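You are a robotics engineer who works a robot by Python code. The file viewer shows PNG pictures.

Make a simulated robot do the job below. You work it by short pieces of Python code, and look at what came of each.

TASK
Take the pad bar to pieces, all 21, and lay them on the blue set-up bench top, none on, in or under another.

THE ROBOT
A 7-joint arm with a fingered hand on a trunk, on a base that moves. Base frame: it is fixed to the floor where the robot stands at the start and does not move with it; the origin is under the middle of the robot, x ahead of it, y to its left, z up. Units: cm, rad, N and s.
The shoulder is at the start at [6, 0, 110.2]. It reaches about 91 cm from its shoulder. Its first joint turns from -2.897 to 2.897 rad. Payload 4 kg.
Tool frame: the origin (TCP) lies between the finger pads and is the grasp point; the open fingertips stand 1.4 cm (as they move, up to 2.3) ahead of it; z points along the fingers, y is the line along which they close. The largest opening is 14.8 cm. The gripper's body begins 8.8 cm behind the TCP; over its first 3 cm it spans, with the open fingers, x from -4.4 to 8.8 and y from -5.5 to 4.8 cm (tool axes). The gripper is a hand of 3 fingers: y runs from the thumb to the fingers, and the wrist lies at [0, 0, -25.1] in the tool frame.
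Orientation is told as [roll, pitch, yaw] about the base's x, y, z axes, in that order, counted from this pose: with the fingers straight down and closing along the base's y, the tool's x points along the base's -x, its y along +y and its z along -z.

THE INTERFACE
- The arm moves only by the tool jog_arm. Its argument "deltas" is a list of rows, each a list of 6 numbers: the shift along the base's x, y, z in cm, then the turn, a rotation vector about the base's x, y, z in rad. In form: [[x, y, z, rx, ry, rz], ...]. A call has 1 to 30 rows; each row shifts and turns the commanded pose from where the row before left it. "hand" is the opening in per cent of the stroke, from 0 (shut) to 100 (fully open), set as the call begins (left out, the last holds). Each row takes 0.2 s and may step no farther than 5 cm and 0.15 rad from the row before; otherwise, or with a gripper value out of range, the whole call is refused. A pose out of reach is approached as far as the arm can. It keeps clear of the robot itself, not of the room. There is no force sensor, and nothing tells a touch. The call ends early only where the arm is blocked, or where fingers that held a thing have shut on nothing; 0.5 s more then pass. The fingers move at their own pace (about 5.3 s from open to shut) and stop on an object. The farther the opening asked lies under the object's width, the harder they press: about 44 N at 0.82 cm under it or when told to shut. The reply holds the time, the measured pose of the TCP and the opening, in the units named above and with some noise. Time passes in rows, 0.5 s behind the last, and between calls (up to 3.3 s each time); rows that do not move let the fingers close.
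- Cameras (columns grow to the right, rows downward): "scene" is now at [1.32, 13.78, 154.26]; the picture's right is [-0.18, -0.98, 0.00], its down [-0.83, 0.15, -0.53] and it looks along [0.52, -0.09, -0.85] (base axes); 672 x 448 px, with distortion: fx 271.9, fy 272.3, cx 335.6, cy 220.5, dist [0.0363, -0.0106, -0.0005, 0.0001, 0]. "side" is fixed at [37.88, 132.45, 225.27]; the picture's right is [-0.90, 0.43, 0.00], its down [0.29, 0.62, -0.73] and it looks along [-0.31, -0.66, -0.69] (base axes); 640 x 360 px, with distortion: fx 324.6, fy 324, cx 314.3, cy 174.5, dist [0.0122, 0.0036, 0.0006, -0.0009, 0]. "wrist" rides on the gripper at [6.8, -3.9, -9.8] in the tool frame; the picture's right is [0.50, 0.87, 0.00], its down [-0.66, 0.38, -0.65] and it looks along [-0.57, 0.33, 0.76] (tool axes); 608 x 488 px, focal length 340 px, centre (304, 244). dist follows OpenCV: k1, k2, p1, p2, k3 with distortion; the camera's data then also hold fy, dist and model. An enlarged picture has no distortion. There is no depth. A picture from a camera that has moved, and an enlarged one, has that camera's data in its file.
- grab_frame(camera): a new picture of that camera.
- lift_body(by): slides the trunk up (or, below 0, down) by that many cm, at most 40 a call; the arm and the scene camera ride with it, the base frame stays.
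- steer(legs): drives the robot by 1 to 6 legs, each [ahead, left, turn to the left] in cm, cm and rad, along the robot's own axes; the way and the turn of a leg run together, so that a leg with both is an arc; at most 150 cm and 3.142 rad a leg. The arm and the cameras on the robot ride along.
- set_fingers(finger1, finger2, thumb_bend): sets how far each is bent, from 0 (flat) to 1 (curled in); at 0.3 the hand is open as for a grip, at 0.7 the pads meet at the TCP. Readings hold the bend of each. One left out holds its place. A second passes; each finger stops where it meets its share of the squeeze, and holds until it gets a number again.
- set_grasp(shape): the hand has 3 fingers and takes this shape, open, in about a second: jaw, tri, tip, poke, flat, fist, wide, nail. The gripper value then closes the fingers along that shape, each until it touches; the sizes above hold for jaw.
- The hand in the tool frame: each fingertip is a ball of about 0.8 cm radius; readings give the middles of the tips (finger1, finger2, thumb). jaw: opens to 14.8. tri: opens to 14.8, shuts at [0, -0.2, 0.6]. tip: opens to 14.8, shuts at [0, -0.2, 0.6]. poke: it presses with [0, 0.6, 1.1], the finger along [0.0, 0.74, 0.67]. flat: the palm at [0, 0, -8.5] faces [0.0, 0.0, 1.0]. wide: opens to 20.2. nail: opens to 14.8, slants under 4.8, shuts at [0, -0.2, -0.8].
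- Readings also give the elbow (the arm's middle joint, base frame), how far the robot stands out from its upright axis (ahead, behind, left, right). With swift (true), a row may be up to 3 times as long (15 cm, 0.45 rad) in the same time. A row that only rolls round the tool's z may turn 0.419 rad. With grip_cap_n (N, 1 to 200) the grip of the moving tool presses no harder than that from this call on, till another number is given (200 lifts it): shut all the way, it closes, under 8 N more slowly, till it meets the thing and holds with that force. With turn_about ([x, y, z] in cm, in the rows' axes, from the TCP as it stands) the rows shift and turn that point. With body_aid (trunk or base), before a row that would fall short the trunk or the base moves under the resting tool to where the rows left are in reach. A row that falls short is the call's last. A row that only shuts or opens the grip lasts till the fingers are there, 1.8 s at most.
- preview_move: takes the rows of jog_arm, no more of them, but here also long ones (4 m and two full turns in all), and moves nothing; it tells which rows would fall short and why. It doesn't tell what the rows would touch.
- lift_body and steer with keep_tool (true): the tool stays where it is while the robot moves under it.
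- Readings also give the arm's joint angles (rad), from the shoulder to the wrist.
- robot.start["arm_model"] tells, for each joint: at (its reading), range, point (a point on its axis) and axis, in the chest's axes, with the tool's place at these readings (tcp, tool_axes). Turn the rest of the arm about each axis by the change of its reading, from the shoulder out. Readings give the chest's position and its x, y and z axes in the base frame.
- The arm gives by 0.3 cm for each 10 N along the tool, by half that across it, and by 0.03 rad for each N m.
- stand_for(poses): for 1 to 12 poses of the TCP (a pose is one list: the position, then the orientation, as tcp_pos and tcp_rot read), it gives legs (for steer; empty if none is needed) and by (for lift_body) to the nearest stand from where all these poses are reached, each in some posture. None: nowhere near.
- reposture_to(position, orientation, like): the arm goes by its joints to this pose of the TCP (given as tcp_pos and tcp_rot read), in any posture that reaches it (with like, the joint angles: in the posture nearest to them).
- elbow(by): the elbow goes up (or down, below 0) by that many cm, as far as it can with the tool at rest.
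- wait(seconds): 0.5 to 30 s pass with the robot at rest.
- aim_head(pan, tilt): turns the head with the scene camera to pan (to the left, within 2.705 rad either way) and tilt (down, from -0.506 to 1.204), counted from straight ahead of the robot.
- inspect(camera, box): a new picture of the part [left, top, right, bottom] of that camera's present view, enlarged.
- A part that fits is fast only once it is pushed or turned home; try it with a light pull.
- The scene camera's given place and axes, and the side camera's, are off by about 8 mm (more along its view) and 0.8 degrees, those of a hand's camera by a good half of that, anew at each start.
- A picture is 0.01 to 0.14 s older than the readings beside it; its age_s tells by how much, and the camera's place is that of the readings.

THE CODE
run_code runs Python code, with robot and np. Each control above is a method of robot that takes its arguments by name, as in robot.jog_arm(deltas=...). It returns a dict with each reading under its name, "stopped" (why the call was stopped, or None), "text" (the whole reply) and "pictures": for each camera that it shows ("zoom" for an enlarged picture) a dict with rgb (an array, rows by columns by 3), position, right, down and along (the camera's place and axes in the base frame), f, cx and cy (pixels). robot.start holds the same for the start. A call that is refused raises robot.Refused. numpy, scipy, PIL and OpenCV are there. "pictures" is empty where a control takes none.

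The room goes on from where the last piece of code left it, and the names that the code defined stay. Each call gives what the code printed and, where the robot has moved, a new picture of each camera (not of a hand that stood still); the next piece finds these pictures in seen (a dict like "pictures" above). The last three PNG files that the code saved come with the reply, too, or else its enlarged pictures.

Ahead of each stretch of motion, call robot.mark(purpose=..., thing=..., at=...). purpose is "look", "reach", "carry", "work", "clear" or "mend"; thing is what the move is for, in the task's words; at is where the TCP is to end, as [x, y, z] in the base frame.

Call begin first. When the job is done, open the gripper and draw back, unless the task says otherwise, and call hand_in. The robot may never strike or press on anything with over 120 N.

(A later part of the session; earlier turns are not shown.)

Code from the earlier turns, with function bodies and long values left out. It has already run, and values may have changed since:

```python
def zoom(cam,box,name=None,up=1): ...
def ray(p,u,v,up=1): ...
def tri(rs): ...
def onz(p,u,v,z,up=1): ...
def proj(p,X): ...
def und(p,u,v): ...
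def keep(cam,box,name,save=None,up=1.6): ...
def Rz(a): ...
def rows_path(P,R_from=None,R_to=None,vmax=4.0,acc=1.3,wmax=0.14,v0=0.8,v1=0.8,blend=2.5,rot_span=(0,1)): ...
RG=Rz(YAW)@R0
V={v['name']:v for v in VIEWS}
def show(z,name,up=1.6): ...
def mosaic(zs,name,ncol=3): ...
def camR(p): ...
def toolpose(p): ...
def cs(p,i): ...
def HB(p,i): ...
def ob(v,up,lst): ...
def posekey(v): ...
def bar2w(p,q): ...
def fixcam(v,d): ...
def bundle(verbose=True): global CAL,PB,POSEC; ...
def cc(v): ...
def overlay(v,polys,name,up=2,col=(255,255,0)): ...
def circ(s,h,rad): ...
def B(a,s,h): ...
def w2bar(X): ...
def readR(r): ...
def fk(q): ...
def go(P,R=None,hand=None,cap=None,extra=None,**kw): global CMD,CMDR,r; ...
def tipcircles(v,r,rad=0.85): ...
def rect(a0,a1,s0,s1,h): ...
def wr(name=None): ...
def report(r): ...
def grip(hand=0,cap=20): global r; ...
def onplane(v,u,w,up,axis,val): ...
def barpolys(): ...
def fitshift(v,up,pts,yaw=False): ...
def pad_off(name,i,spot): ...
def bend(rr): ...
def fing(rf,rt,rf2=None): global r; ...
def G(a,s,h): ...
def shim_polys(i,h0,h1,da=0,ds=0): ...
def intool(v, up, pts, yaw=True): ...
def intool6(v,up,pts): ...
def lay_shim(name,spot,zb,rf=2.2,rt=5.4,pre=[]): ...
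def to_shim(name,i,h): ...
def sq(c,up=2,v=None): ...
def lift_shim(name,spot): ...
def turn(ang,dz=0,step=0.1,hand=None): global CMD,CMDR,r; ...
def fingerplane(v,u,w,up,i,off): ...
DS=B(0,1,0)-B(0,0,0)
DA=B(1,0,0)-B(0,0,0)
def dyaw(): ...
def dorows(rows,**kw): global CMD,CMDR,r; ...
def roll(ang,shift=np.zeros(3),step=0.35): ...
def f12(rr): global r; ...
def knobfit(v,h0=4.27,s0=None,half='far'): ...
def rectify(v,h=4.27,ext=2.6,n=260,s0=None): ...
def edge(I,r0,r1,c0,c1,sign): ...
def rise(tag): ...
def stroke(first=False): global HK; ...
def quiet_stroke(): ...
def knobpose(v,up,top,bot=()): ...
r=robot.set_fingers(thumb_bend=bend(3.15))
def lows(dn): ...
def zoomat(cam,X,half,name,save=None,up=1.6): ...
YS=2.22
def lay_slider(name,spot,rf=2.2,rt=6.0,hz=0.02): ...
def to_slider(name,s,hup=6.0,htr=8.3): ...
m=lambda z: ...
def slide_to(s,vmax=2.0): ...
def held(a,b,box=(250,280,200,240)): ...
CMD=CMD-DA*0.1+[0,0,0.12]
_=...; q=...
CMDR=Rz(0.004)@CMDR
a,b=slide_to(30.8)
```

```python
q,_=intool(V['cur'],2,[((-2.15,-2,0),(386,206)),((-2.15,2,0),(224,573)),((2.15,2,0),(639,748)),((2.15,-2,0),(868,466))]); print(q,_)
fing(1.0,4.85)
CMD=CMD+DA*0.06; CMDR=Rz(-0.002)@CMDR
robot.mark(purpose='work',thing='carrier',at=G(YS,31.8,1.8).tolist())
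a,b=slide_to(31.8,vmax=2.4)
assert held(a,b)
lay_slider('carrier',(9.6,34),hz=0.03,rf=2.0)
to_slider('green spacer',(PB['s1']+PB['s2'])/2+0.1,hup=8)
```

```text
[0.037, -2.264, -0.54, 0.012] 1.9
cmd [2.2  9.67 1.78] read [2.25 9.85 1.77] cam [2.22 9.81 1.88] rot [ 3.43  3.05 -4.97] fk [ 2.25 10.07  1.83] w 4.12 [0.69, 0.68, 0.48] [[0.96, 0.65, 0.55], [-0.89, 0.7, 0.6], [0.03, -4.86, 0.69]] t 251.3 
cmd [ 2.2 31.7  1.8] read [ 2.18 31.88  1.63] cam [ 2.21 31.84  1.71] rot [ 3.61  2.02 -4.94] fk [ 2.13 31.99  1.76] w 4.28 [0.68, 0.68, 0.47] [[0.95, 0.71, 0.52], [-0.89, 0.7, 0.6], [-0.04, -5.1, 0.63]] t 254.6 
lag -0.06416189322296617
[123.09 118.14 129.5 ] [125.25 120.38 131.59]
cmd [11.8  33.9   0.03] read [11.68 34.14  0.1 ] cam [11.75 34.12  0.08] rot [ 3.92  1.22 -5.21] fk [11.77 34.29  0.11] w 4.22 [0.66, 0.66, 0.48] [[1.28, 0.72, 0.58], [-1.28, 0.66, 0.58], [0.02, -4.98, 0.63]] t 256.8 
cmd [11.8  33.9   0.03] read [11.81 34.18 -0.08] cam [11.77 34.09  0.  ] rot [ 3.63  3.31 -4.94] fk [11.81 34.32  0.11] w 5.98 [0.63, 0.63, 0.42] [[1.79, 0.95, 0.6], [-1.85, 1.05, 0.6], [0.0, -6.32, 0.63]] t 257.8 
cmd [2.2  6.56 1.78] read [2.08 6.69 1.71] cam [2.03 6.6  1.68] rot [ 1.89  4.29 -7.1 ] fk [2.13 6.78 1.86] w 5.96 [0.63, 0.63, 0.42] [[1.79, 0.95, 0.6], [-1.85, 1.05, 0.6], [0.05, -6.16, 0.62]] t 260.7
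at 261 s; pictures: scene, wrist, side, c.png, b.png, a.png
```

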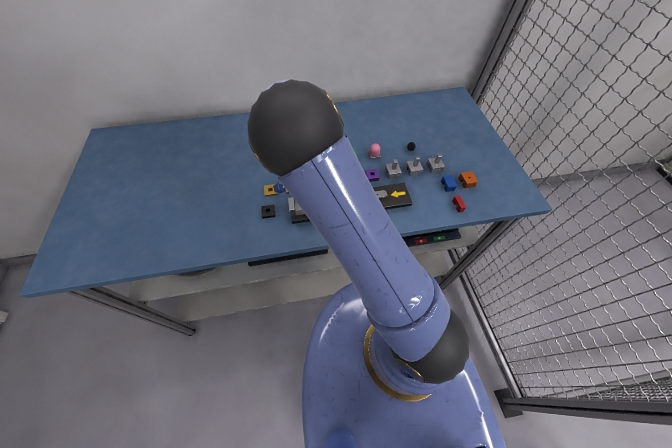

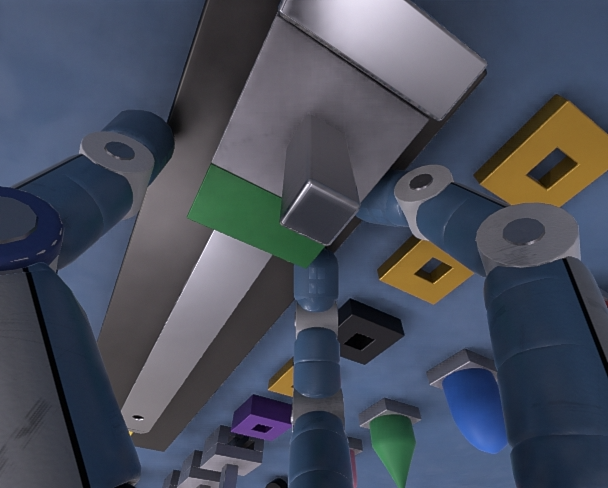

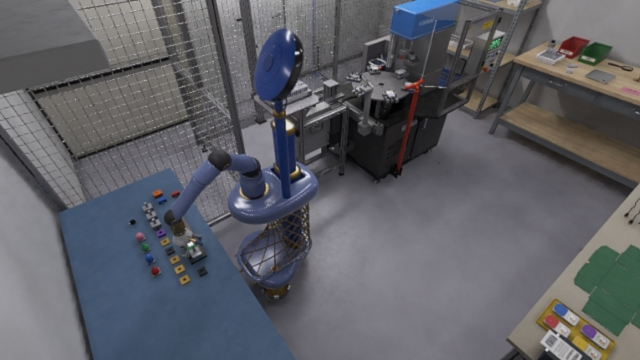

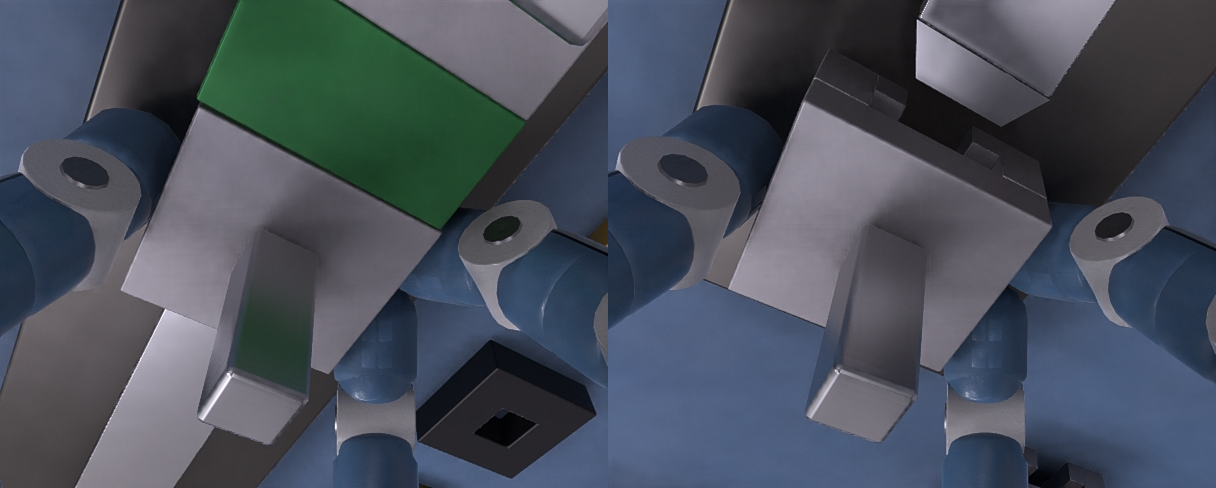

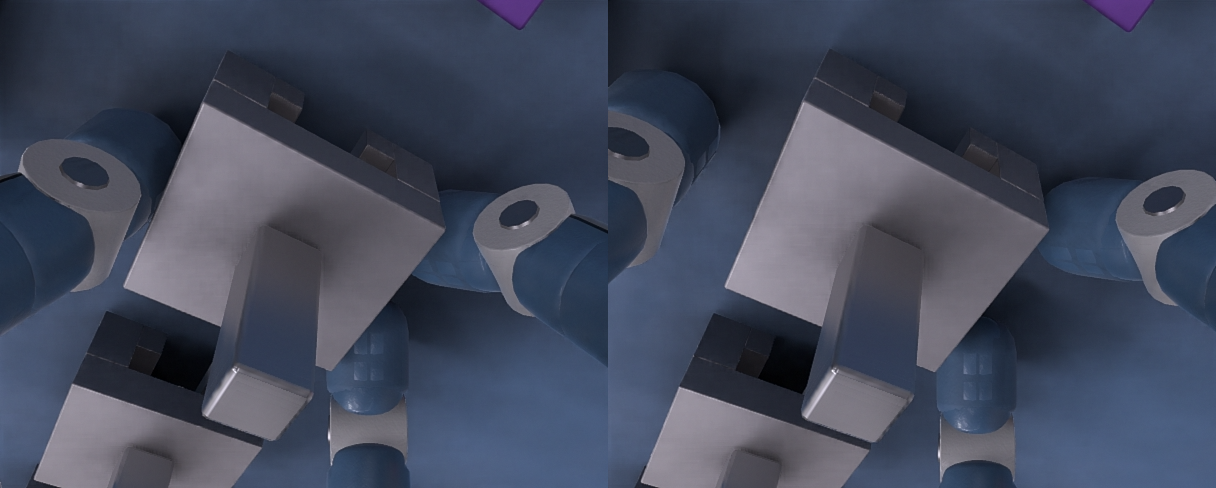

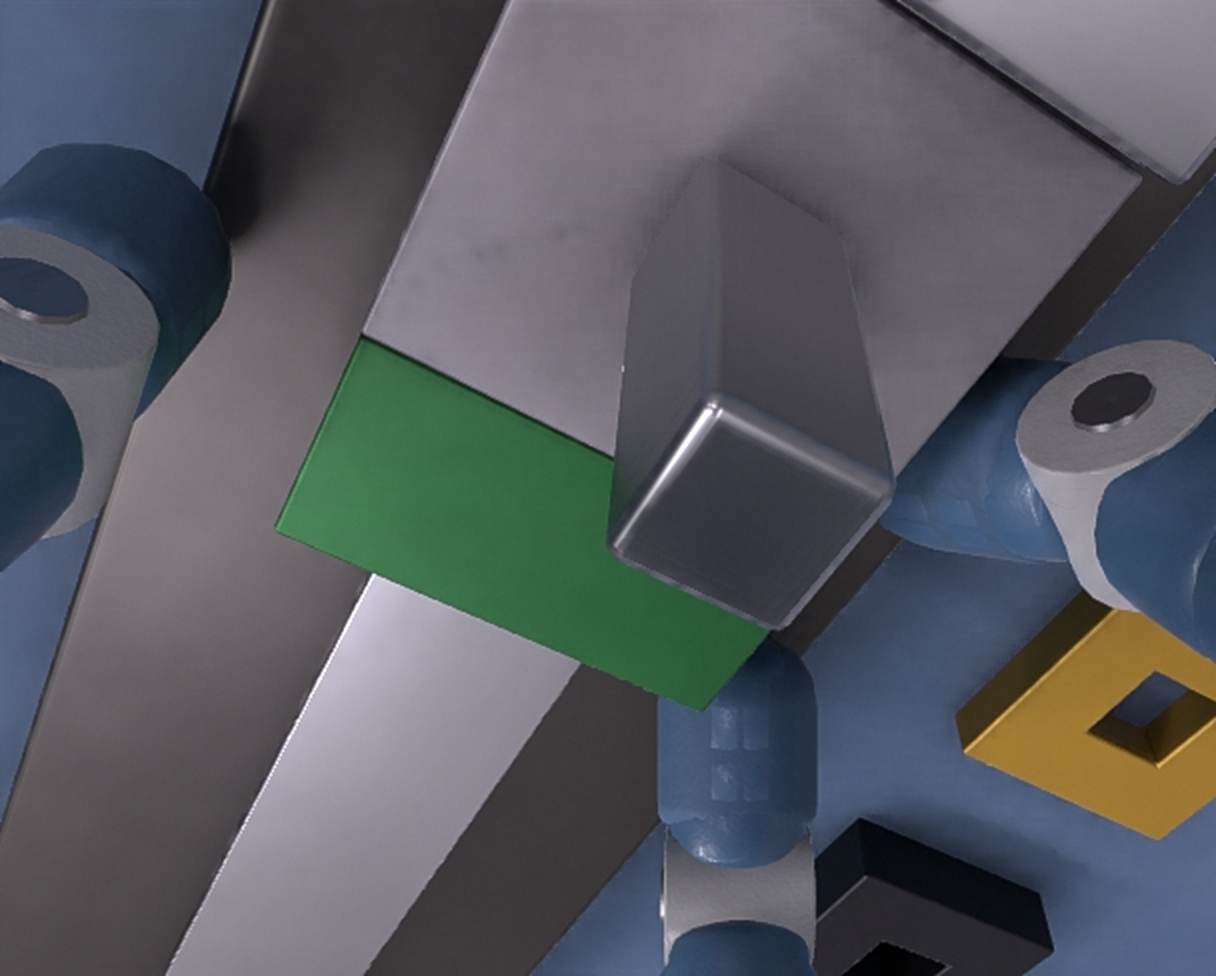

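```python
q,_=intool(V['cur'],2,[((-2.15,-1.1,0),(362,335)),((-2.15,1.1,0),(273,529)),((2.15,1.1,0),(703,712)),((2.15,-5.12,0),(1141,180))]); print(q,_)
corr=DA*(2.27+q[1])-DS*q[0]
if np.linalg.norm(corr)>0.15: go([CMD+corr])
c=w2bar(CMD); CMD=B(2.2,c[1],c[2]-0.05); CMDR=Rz(-0.003)@CMDR
fing(0.88,4.9)
robot.mark(purpose='work',thing='green spacer',at=G(YS,31,1.8).tolist())
a,b=slide_to(31.0,vmax=2.2)
assert held(a,b,(235,255,200,240))
lay_slider('green spacer',(-6.3,42.5),hz=-0.02)
to_slider('carrier',PB['c0']+0.15,hup=6)
```

```text
[-0.121, -2.028, -0.552, 0.01] 4.3
cmd [2.44 6.68 1.78] read [2.46 6.87 1.67] cam [2.43 6.85 1.62] rot [ 2.91  4.46 -6.41] fk [2.39 7.02 1.76] w 5.96 [0.63, 0.63, 0.42] [[1.79, 0.95, 0.6], [-1.85, 1.05, 0.6], [0.05, -6.16, 0.62]] t 261.3 
cmd [2.2  6.68 1.73] read [2.44 6.86 1.67] cam [2.41 6.84 1.61] rot [ 3.03  3.89 -2.99] fk [2.37 7.05 1.74] w 4.18 [0.7, 0.69, 0.47] [[0.74, 0.51, 0.59], [-0.8, 0.61, 0.54], [0.01, -5.08, 0.65]] t 262.5 
cmd [ 2.2  30.9   1.75] read [ 2.45 31.16  1.69] cam [ 2.49 31.09  1.74] rot [5.39 2.43 4.82] fk [ 2.43 31.33  1.76] w 4.23 [0.7, 0.69, 0.44] [[0.76, 0.28, 0.53], [-0.9, 0.45, 0.52], [0.03, -5.3, 0.39]] t 266.2 
lag -0.14289743383244868
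[ 56.11 107.74  69.55] [ 78.61 110.66  67.46]
Traceback (most recent call last):
  File "code74", line 8, in <module>
    assert held(a,b,(235,255,200,240))
           ~~~~^^^^^^^^^^^^^^^^^^^^^^^
AssertionError
at 266 s; pictures: scene, wrist, side, c.png
```

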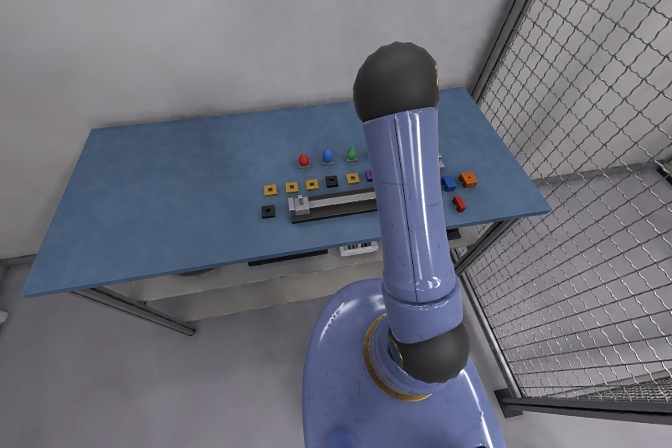

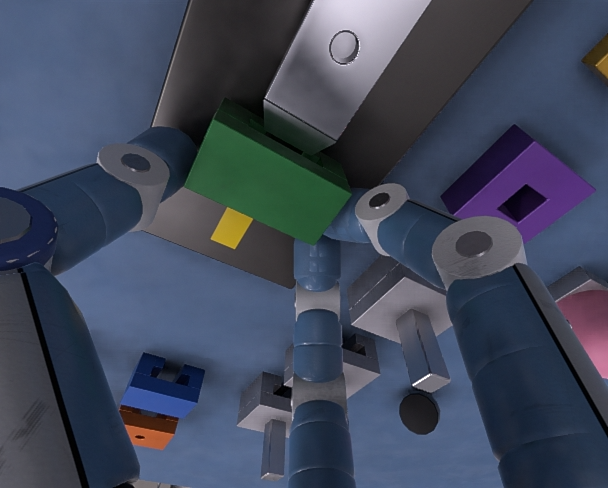

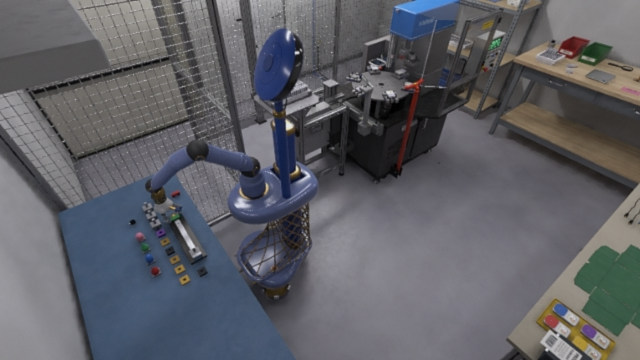

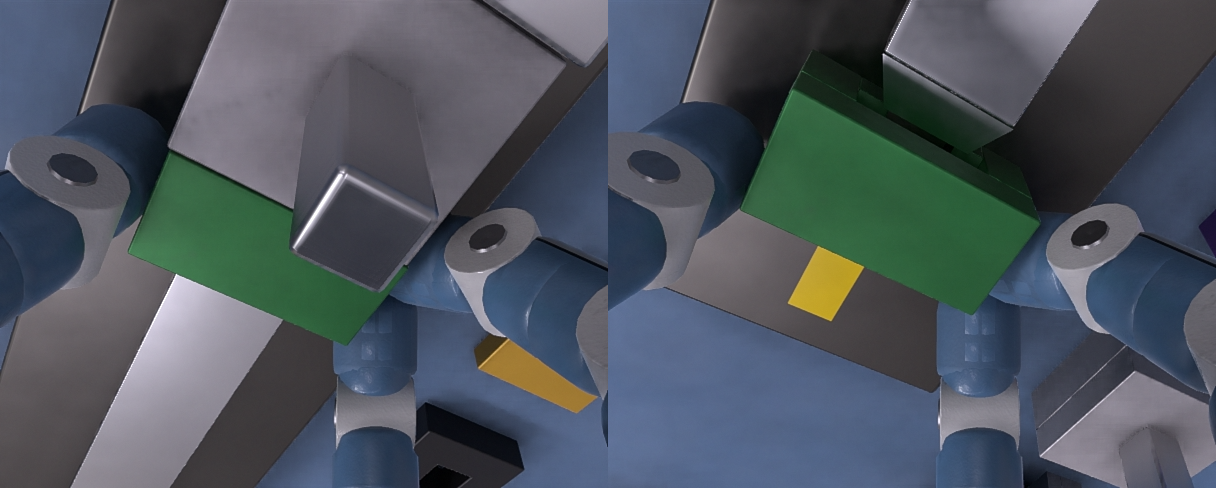

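```python
V['cur']=keep('wrist',[110,70,450,342],'cur','a.png',2)
pts=[((-2.15,-1.1,0),(792-608,86)),((-2.15,1.1,0),(740-608,209)),((2.15,1.1,0),(973-608,315)),((2.15,-1.1,0),(1041-608,221))]
print(intool6(V['cur'],1,pts), fitshift(V['cur'],1,[((q[0],q[1]+30.5,2.41),u) for q,u in pts],True))
zoomat('side',CMD,18,'tmp','b.png',1.6); print(r['fingertips'])
```

```text
([1.166, -2.446, -0.753, -0.015, -0.079, 0.001], np.float64(1.1)) (array([ 0.04, -0.59,  0.16, -0.  ]), np.float64(2.494711033739236))
[[0.76, 0.28, 0.53], [-0.9, 0.45, 0.52], [0.03, -5.3, 0.39]]
at 266 s; pictures: a.png, b.png
```

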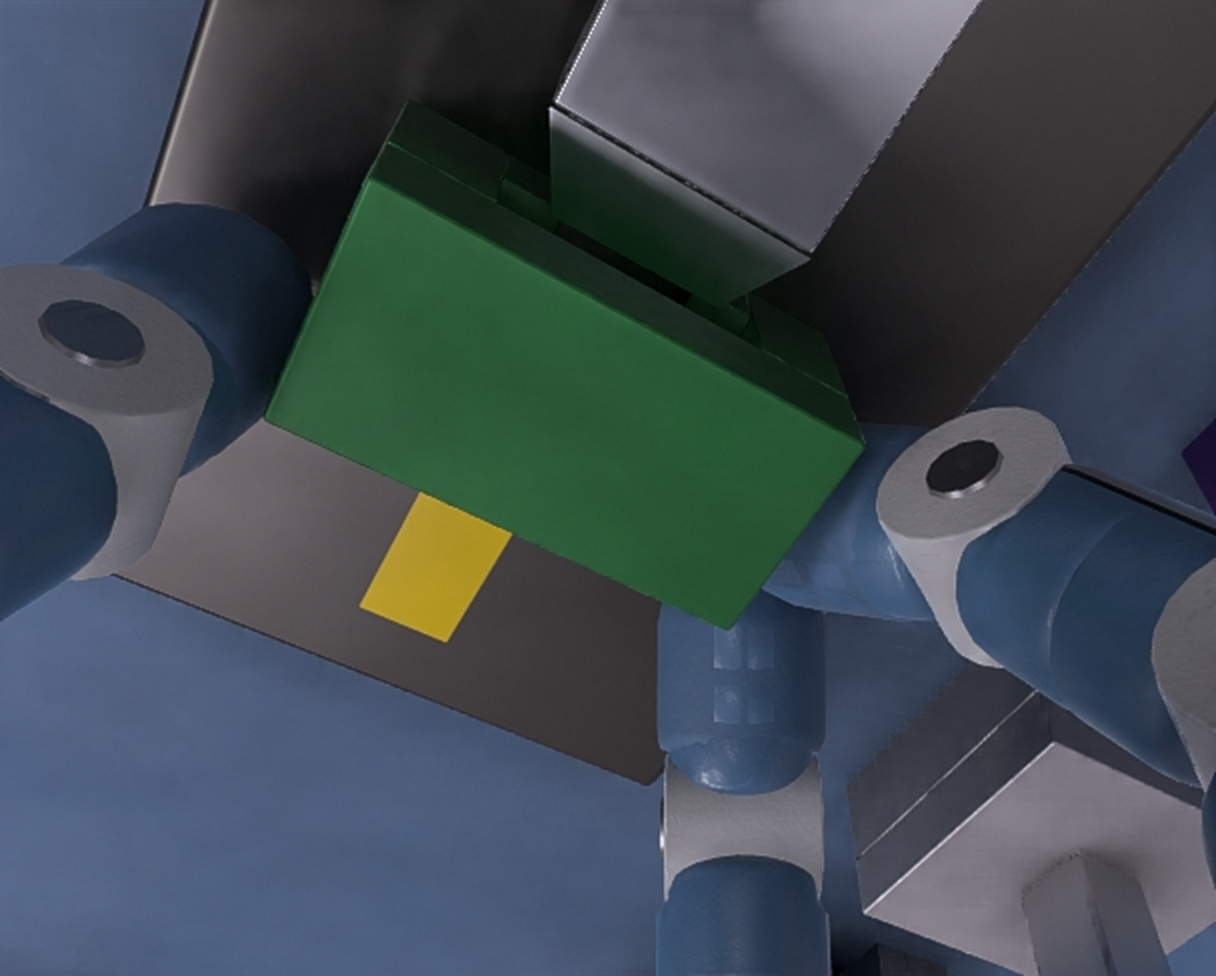

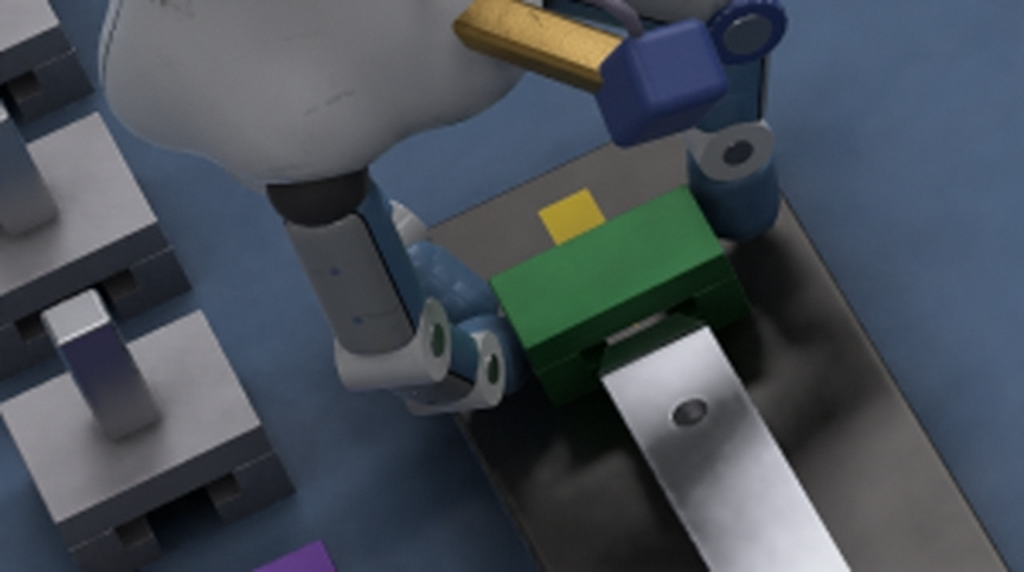

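```python
robot.mark(purpose='mend',thing='green spacer',at=(CMD-1.15*DS-0.18*DA).tolist())
fing(2.0,5.9)
V['cur']=keep('wrist',[110,70,450,342],'cur','a.png',2)
```

```text
cmd [ 2.2  30.9   1.75] read [ 2.45 31.16  1.69] cam [ 2.49 31.08  1.76] rot [4.81 2.57 4.84] fk [ 2.44 31.29  1.76] w 5.6 [0.64, 0.63, 0.44] [[1.74, 0.97, 0.57], [-1.76, 0.94, 0.61], [-0.04, -6.01, 0.64]] t 267.2
at 267 s; pictures: scene, wrist, side, a.png
```

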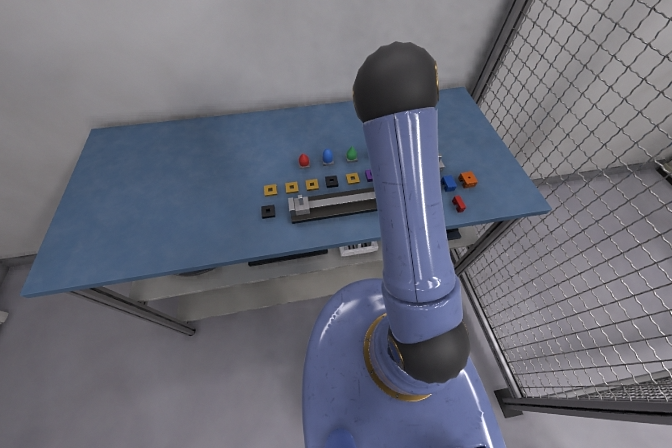

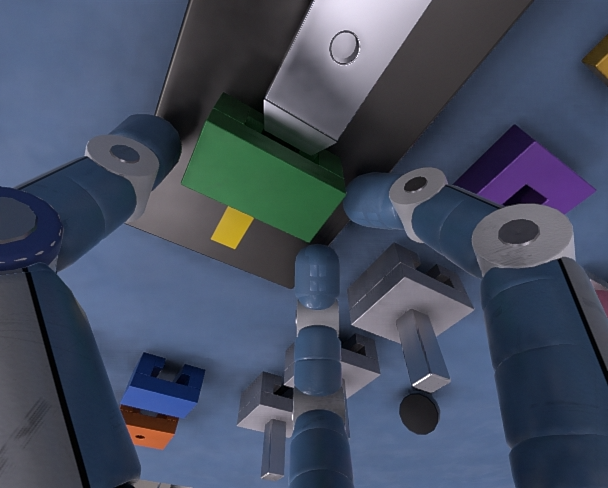

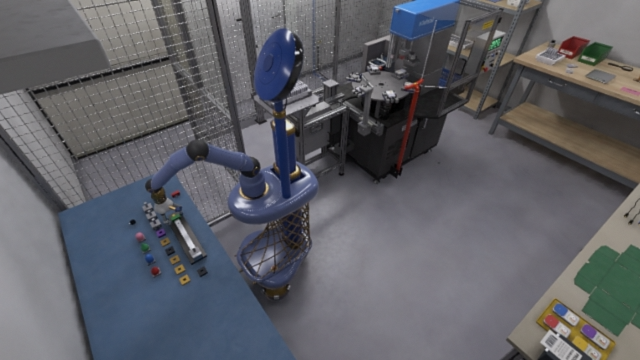

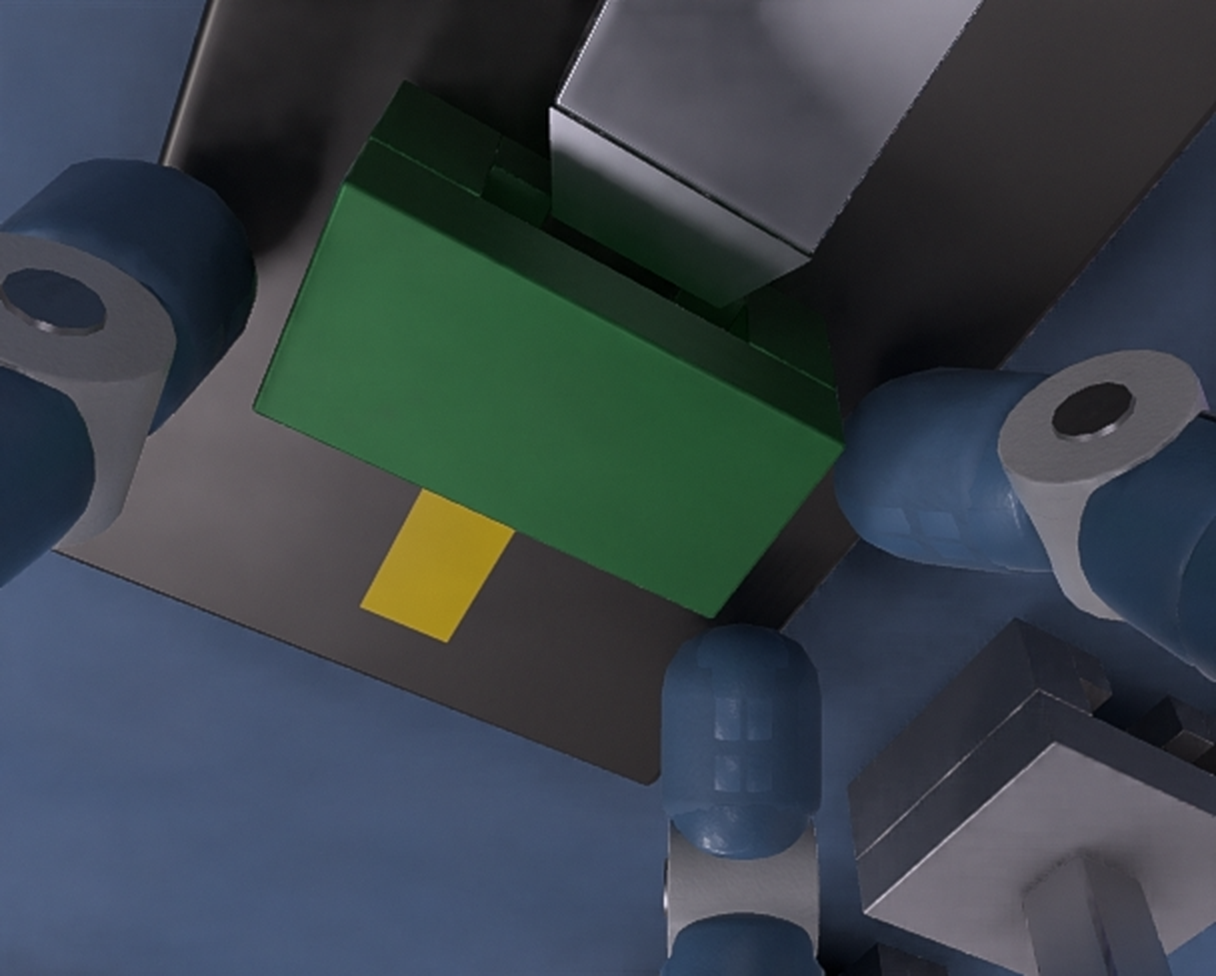

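```python
q,_=intool(V['cur'],2,[((-2.15,-1.1,0),(343,180)),((-2.15,1.1,0),(252,410)),((2.15,1.1,0),(712,619)),((2.15,-1.1,0),(846,446))]); print(q,_)
CMD=CMD+DA*0.2+DS*0.1+[0,0,-0.03]; CMDR=Rz(0.006)@CMDR
go([CMD+DA*(2.3+q[1])-DS*q[0]],R=RG)
fing(0.88,4.9)
a=keep('wrist',[110,70,450,342],'tmp')
robot.mark(purpose='carry',thing='green spacer',at=G(-6.3+YS,42.5,0).tolist())
go([CMD+DS*1.0,CMD+DS*1.4+[0,0,0.8]],blend=0.4,v0=0.4,v1=2,acc=0.5)
b=keep('wrist',[110,70,450,342],'tmp'); mosaic([a,b],'c.png',2)
assert held(a,b,(235,255,200,240)) and 3.9<r['gripper_width']<4.5
lay_slider('green spacer',(-6.3,42.5),hz=-0.04)
YS=2.2
to_slider('carrier',PB['c0']+0.2,hup=6)
```

```text
[1.046, -2.569, -0.657, 0.002] 1.7
cmd [ 2.13 29.95  1.72] read [ 2.21 30.17  1.7 ] cam [ 2.1  30.18  1.58] rot [ 5.32  3.56 -5.58] fk [ 2.08 30.27  1.79] w 5.73 [0.63, 0.63, 0.44] [[1.79, 1.08, 0.56], [-1.75, 1.11, 0.6], [-0.04, -6.01, 0.64]] t 268.1 
cmd [ 2.13 29.95  1.72] read [ 2.27 30.14  1.78] cam [ 2.1  30.19  1.63] rot [ 4.88  3.3  -5.75] fk [ 2.16 30.31  1.86] w 4.24 [0.69, 0.68, 0.48] [[0.89, 0.47, 0.63], [-0.82, 0.51, 0.73], [0.0, -5.22, 0.78]] t 269.4 
cmd [ 2.13 31.35  2.52] read [ 2.07 31.58  2.55] cam [ 1.98 31.59  2.45] rot [ 4.89  4.74 -6.15] fk [ 2.08 31.72  2.66] w 4.15 [0.7, 0.68, 0.46] [[0.67, 0.51, 0.52], [-0.85, 0.54, 0.61], [-0.02, -5.17, 0.48]] t 270.4 
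[ 53.31 103.15  66.31] [ 57.14 110.01  70.92]
cmd [-4.1  42.4  -0.04] read [-3.92 42.6   0.05] cam [-4.11 42.56 -0.12] rot [ 0.1   2.84 -3.52] fk [-4.02 42.75  0.01] w 4.15 [0.7, 0.68, 0.46] [[0.67, 0.51, 0.52], [-0.85, 0.54, 0.61], [-0.02, -5.17, 0.48]] t 272.6 
cmd [-4.1  42.4  -0.04] read [-3.92 42.59  0.08] cam [-4.13 42.56 -0.09] rot [-0.28  2.86 -3.73] fk [-4.1  42.73  0.01] w 6.17 [0.62, 0.62, 0.43] [[2.08, 1.07, 0.63], [-1.89, 1.11, 0.57], [-0.02, -6.35, 0.65]] t 273.9 
cmd [2.18 3.54 1.78] read [2.3  3.68 1.67] cam [2.38 3.74 1.66] rot [-2.09  3.4  -4.49] fk [2.29 3.87 1.84] w 6.16 [0.62, 0.62, 0.43] [[2.08, 1.07, 0.63], [-2.0, 1.19, 0.63], [-0.02, -6.35, 0.65]] t 277.4
at 277 s; pictures: scene, wrist, side, c.png, b.png, a.png
```

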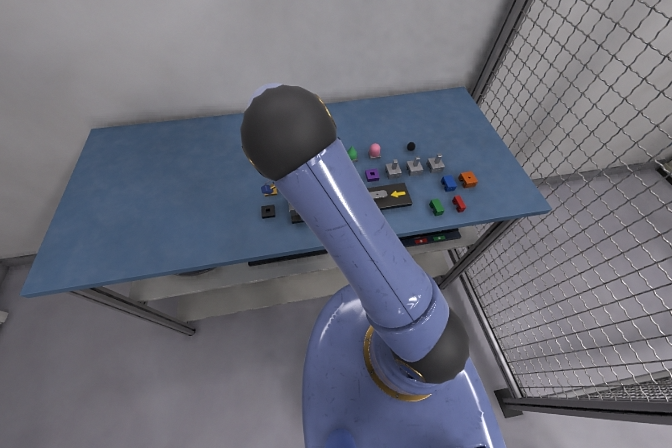

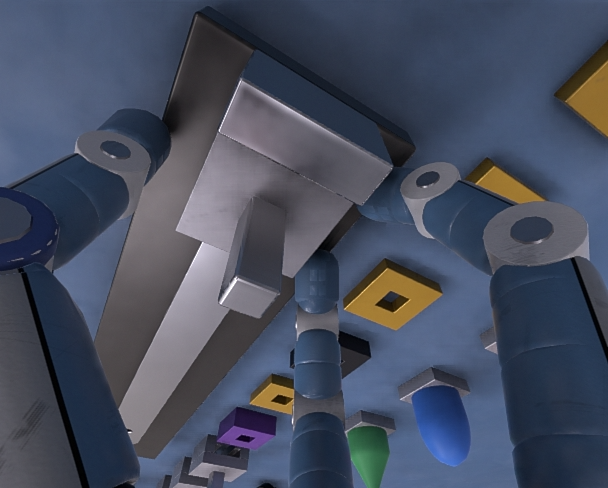

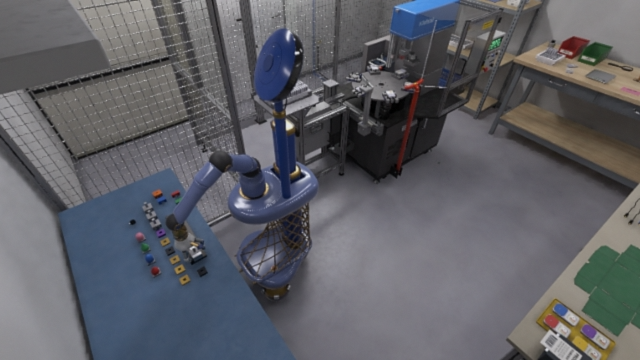

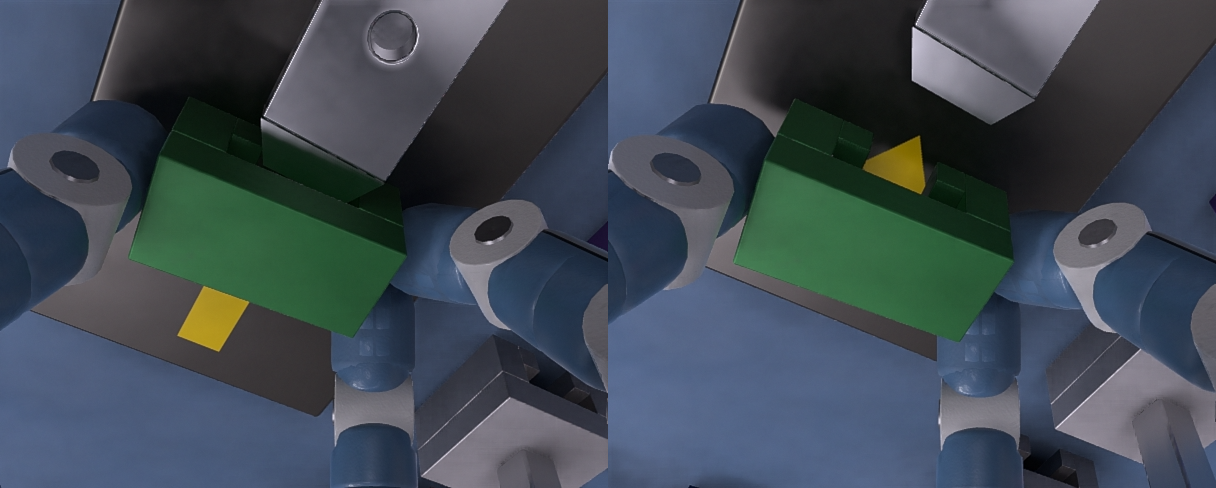

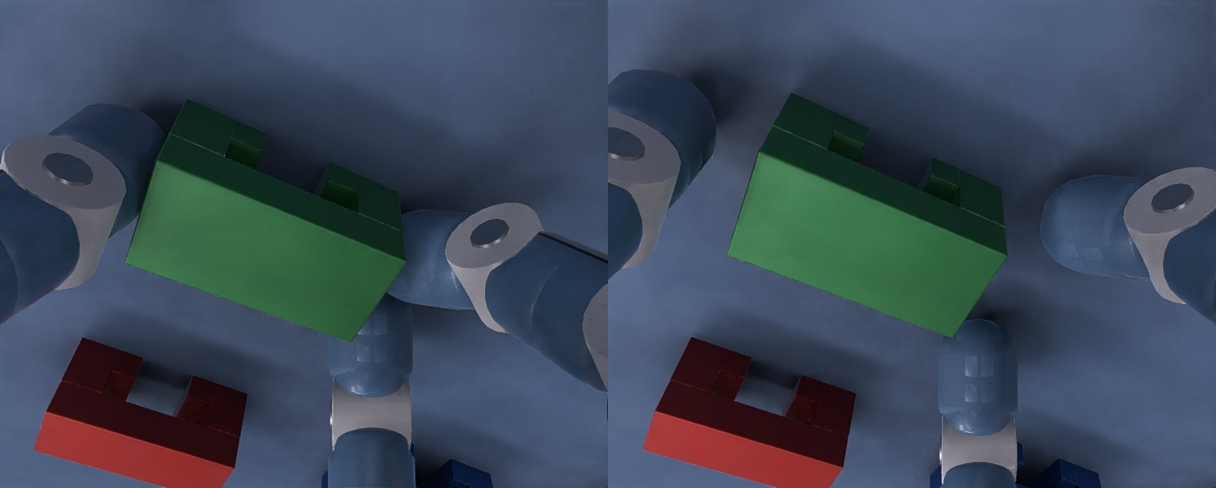

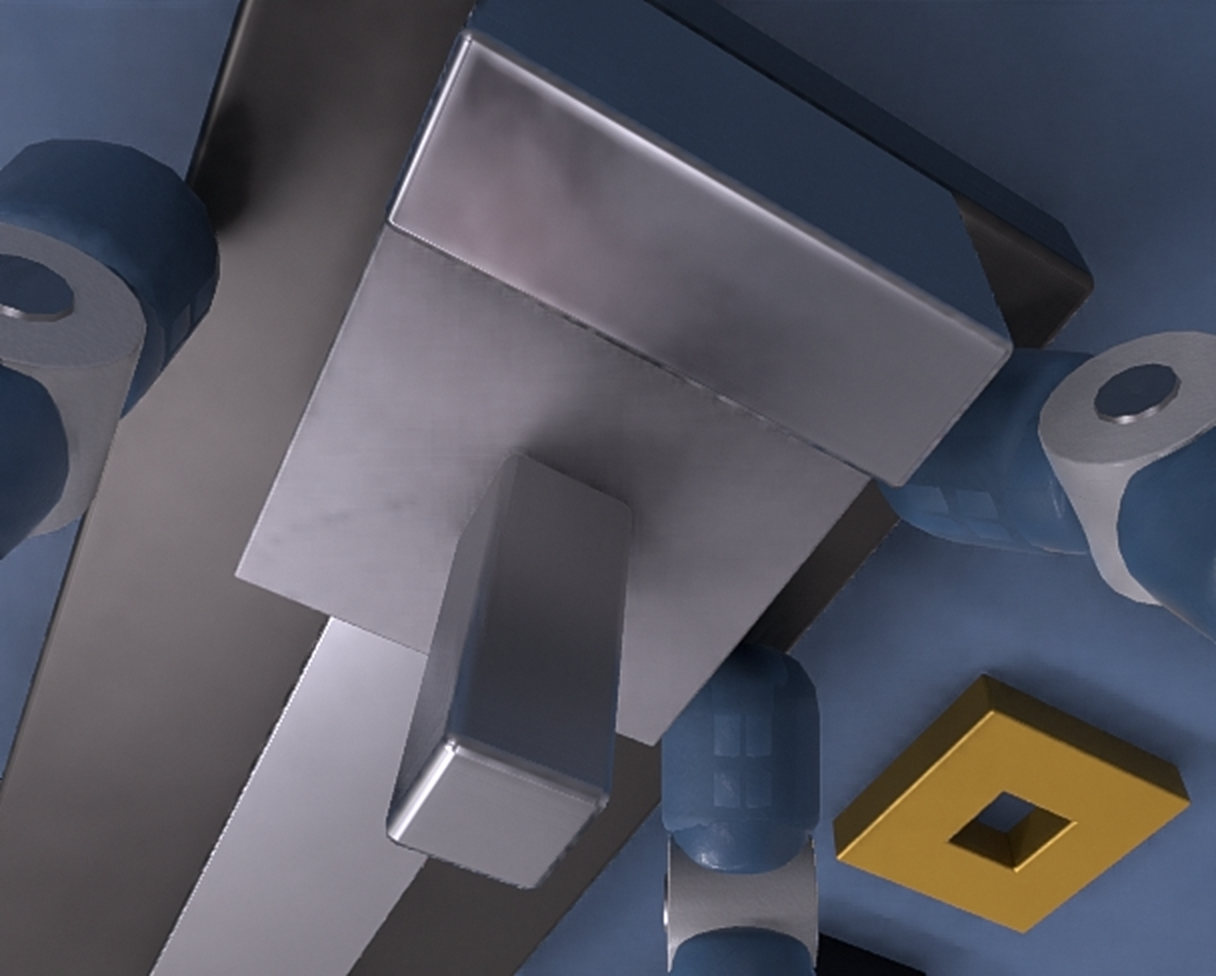

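```python
fing(1.0,4.85)
CMD=CMD+DA*0.05; CMDR=Rz(-0.002)@CMDR
robot.mark(purpose='work',thing='carrier',at=G(YS,31.8,1.8).tolist())
a,b=slide_to(31.8,vmax=2.4)
print(held(a,b))
```

```text
cmd [2.18 3.54 1.78] read [2.32 3.66 1.69] cam [2.18 3.62 1.76] rot [-0.54  1.59 -5.89] fk [2.3  3.81 1.84] w 4.17 [0.69, 0.68, 0.47] [[0.81, 0.64, 0.54], [-0.94, 0.6, 0.66], [-0.05, -5.01, 0.62]] t 278.7 
cmd [ 2.2 31.7  1.8] read [ 2.09 31.81  1.82] cam [ 2.09 31.77  1.91] rot [-0.94  3.25 -5.4 ] fk [ 2.15 32.02  1.9 ] w 4.06 [0.69, 0.7, 0.48] [[0.82, 0.45, 0.54], [-0.78, 0.51, 0.55], [-0.08, -4.98, 0.66]] t 282.7 
lag 0.005291047998316145
[127.46 122.47 133.63] [131.09 126.24 137.8 ]
True
at 283 s; pictures: scene, wrist, side, c.png
```

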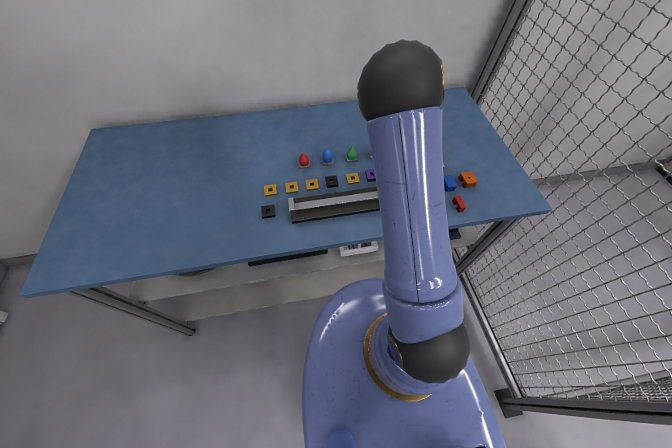

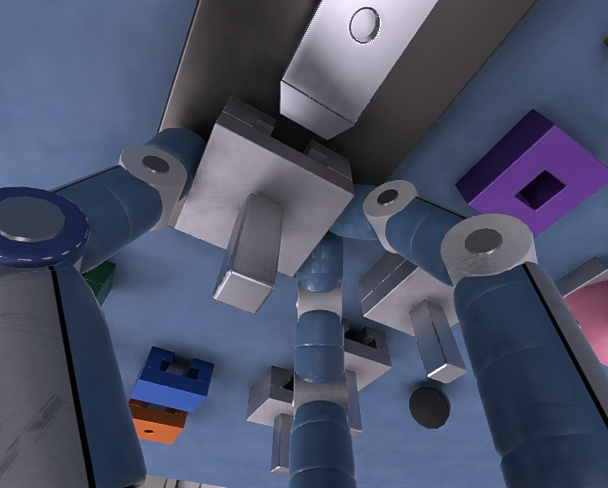

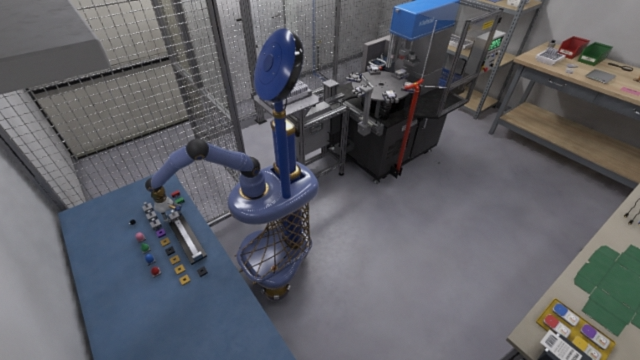

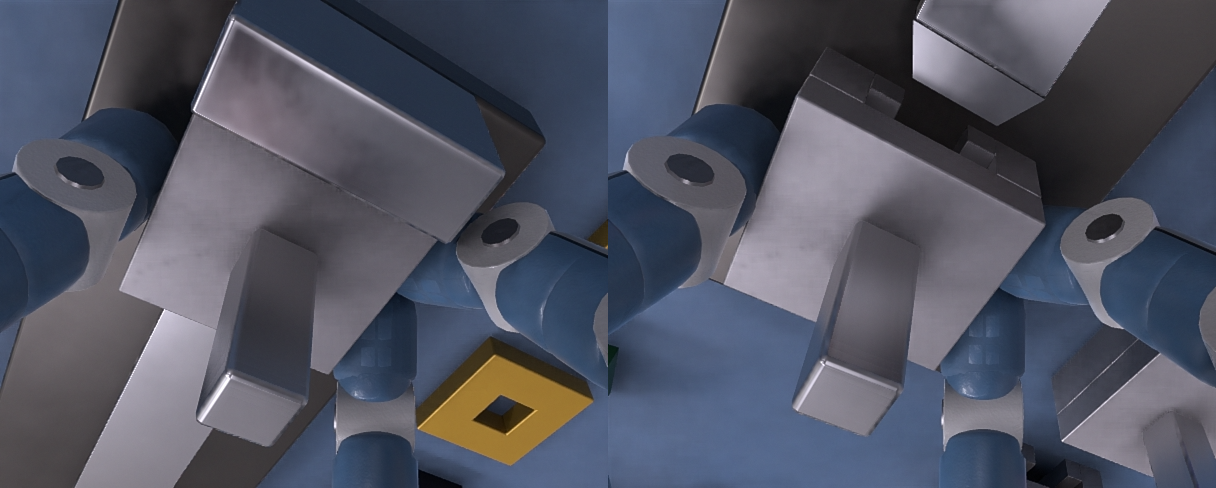

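```python
lay_slider('carrier',(1.5,42.5),hz=0.04,rf=2.0,rt=5.8)
g=B(-10,46,26)
robot.mark(purpose='clear',thing='pad bar',at=g.tolist())
go([CMD+[0,0,7.5]],v1=4)
go([CMD+[0,0,6],g],hand=100,blend=4,v0=2,vmax=2.5)
print(r['text'])
keep('side',[110,185,230,295],'fin1','a.png',2)
keep('scene',[250,135,400,235],'fin2','b.png',1.8)
keep('scene',[360,130,500,224],'fin3','c.png',1.8)
```

```text
cmd [ 3.68 42.4   0.04] read [ 3.6  42.57  0.06] cam [ 3.62 42.6   0.05] rot [-1.37  4.39 -3.78] fk [ 3.6  42.75  0.21] w 4.06 [0.69, 0.7, 0.48] [[0.82, 0.45, 0.54], [-0.78, 0.51, 0.55], [-0.08, -4.98, 0.66]] t 284.8 
cmd [ 3.68 42.4   0.04] read [ 3.59 42.61  0.12] cam [ 3.49 42.55  0.02] rot [-0.99  2.89 -6.51] fk [ 3.61 42.73  0.19] w 5.6 [0.64, 0.65, 0.44] [[1.58, 1.04, 0.54], [-1.59, 0.96, 0.49], [0.03, -5.92, 0.59]] t 285.7 
cmd [ 3.68 42.4   7.54] read [ 3.75 42.64  7.61] cam [ 3.49 42.52  7.68] rot [-2.03  1.24 -3.63] fk [ 3.71 42.64  7.73] w 5.56 [0.63, 0.63, 0.44] [[1.84, 0.95, 0.6], [-1.8, 1.08, 0.62], [0.01, -5.82, 0.7]] t 286.9 
cmd [-10.  46.  26.] read [-10.08  45.94  26.07] cam [-10.08  46.04  26.05] rot [-2.79  2.04 -5.78] fk [-10.12  46.25  26.1 ] w 14.67 [0.3, 0.3, 0.3] [[7.11, 4.05, 0.56], [-7.11, 3.99, 0.56], [0.01, -8.25, 0.64]] t 289.5 
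clock: 289.5
tcp_pos: [50.67, -16.3, 113.7]
tcp_rot: [0.001, -0.002, -1.367]
gripper_width: 14.67
shape: jaw
bend: [0.3, 0.3, 0.3]
fingertips: [[7.11, 4.05, 0.56], [-7.11, 3.99, 0.56], [0.01, -8.25, 0.64]]
joint angles: [0.038, 0.225, -0.77, 1.634, 0.157, 1.346, -0.826]
elbow: [24.16, 1.97, 142.49]
joints allow a turn about the tool's z of: [4.538, -2.269]
trunk travel left (down, up): [-53.7, 5.3]
robot x, y, heading: [7.76, 1.92, 0.201]
stands out: [43.5, 34.6, 32.5, 34.7]
chest position: [7.91, 1.69, 110.27]
chest axes: [[0.9789, 0.2043, 0.0], [-0.2043, 0.9789, 0.0], [0.0, 0.0, 1.0]]
head pan, tilt: [-0.176, 1.012]
at 290 s; pictures: scene, wrist, side, a.png, b.png, c.png
```

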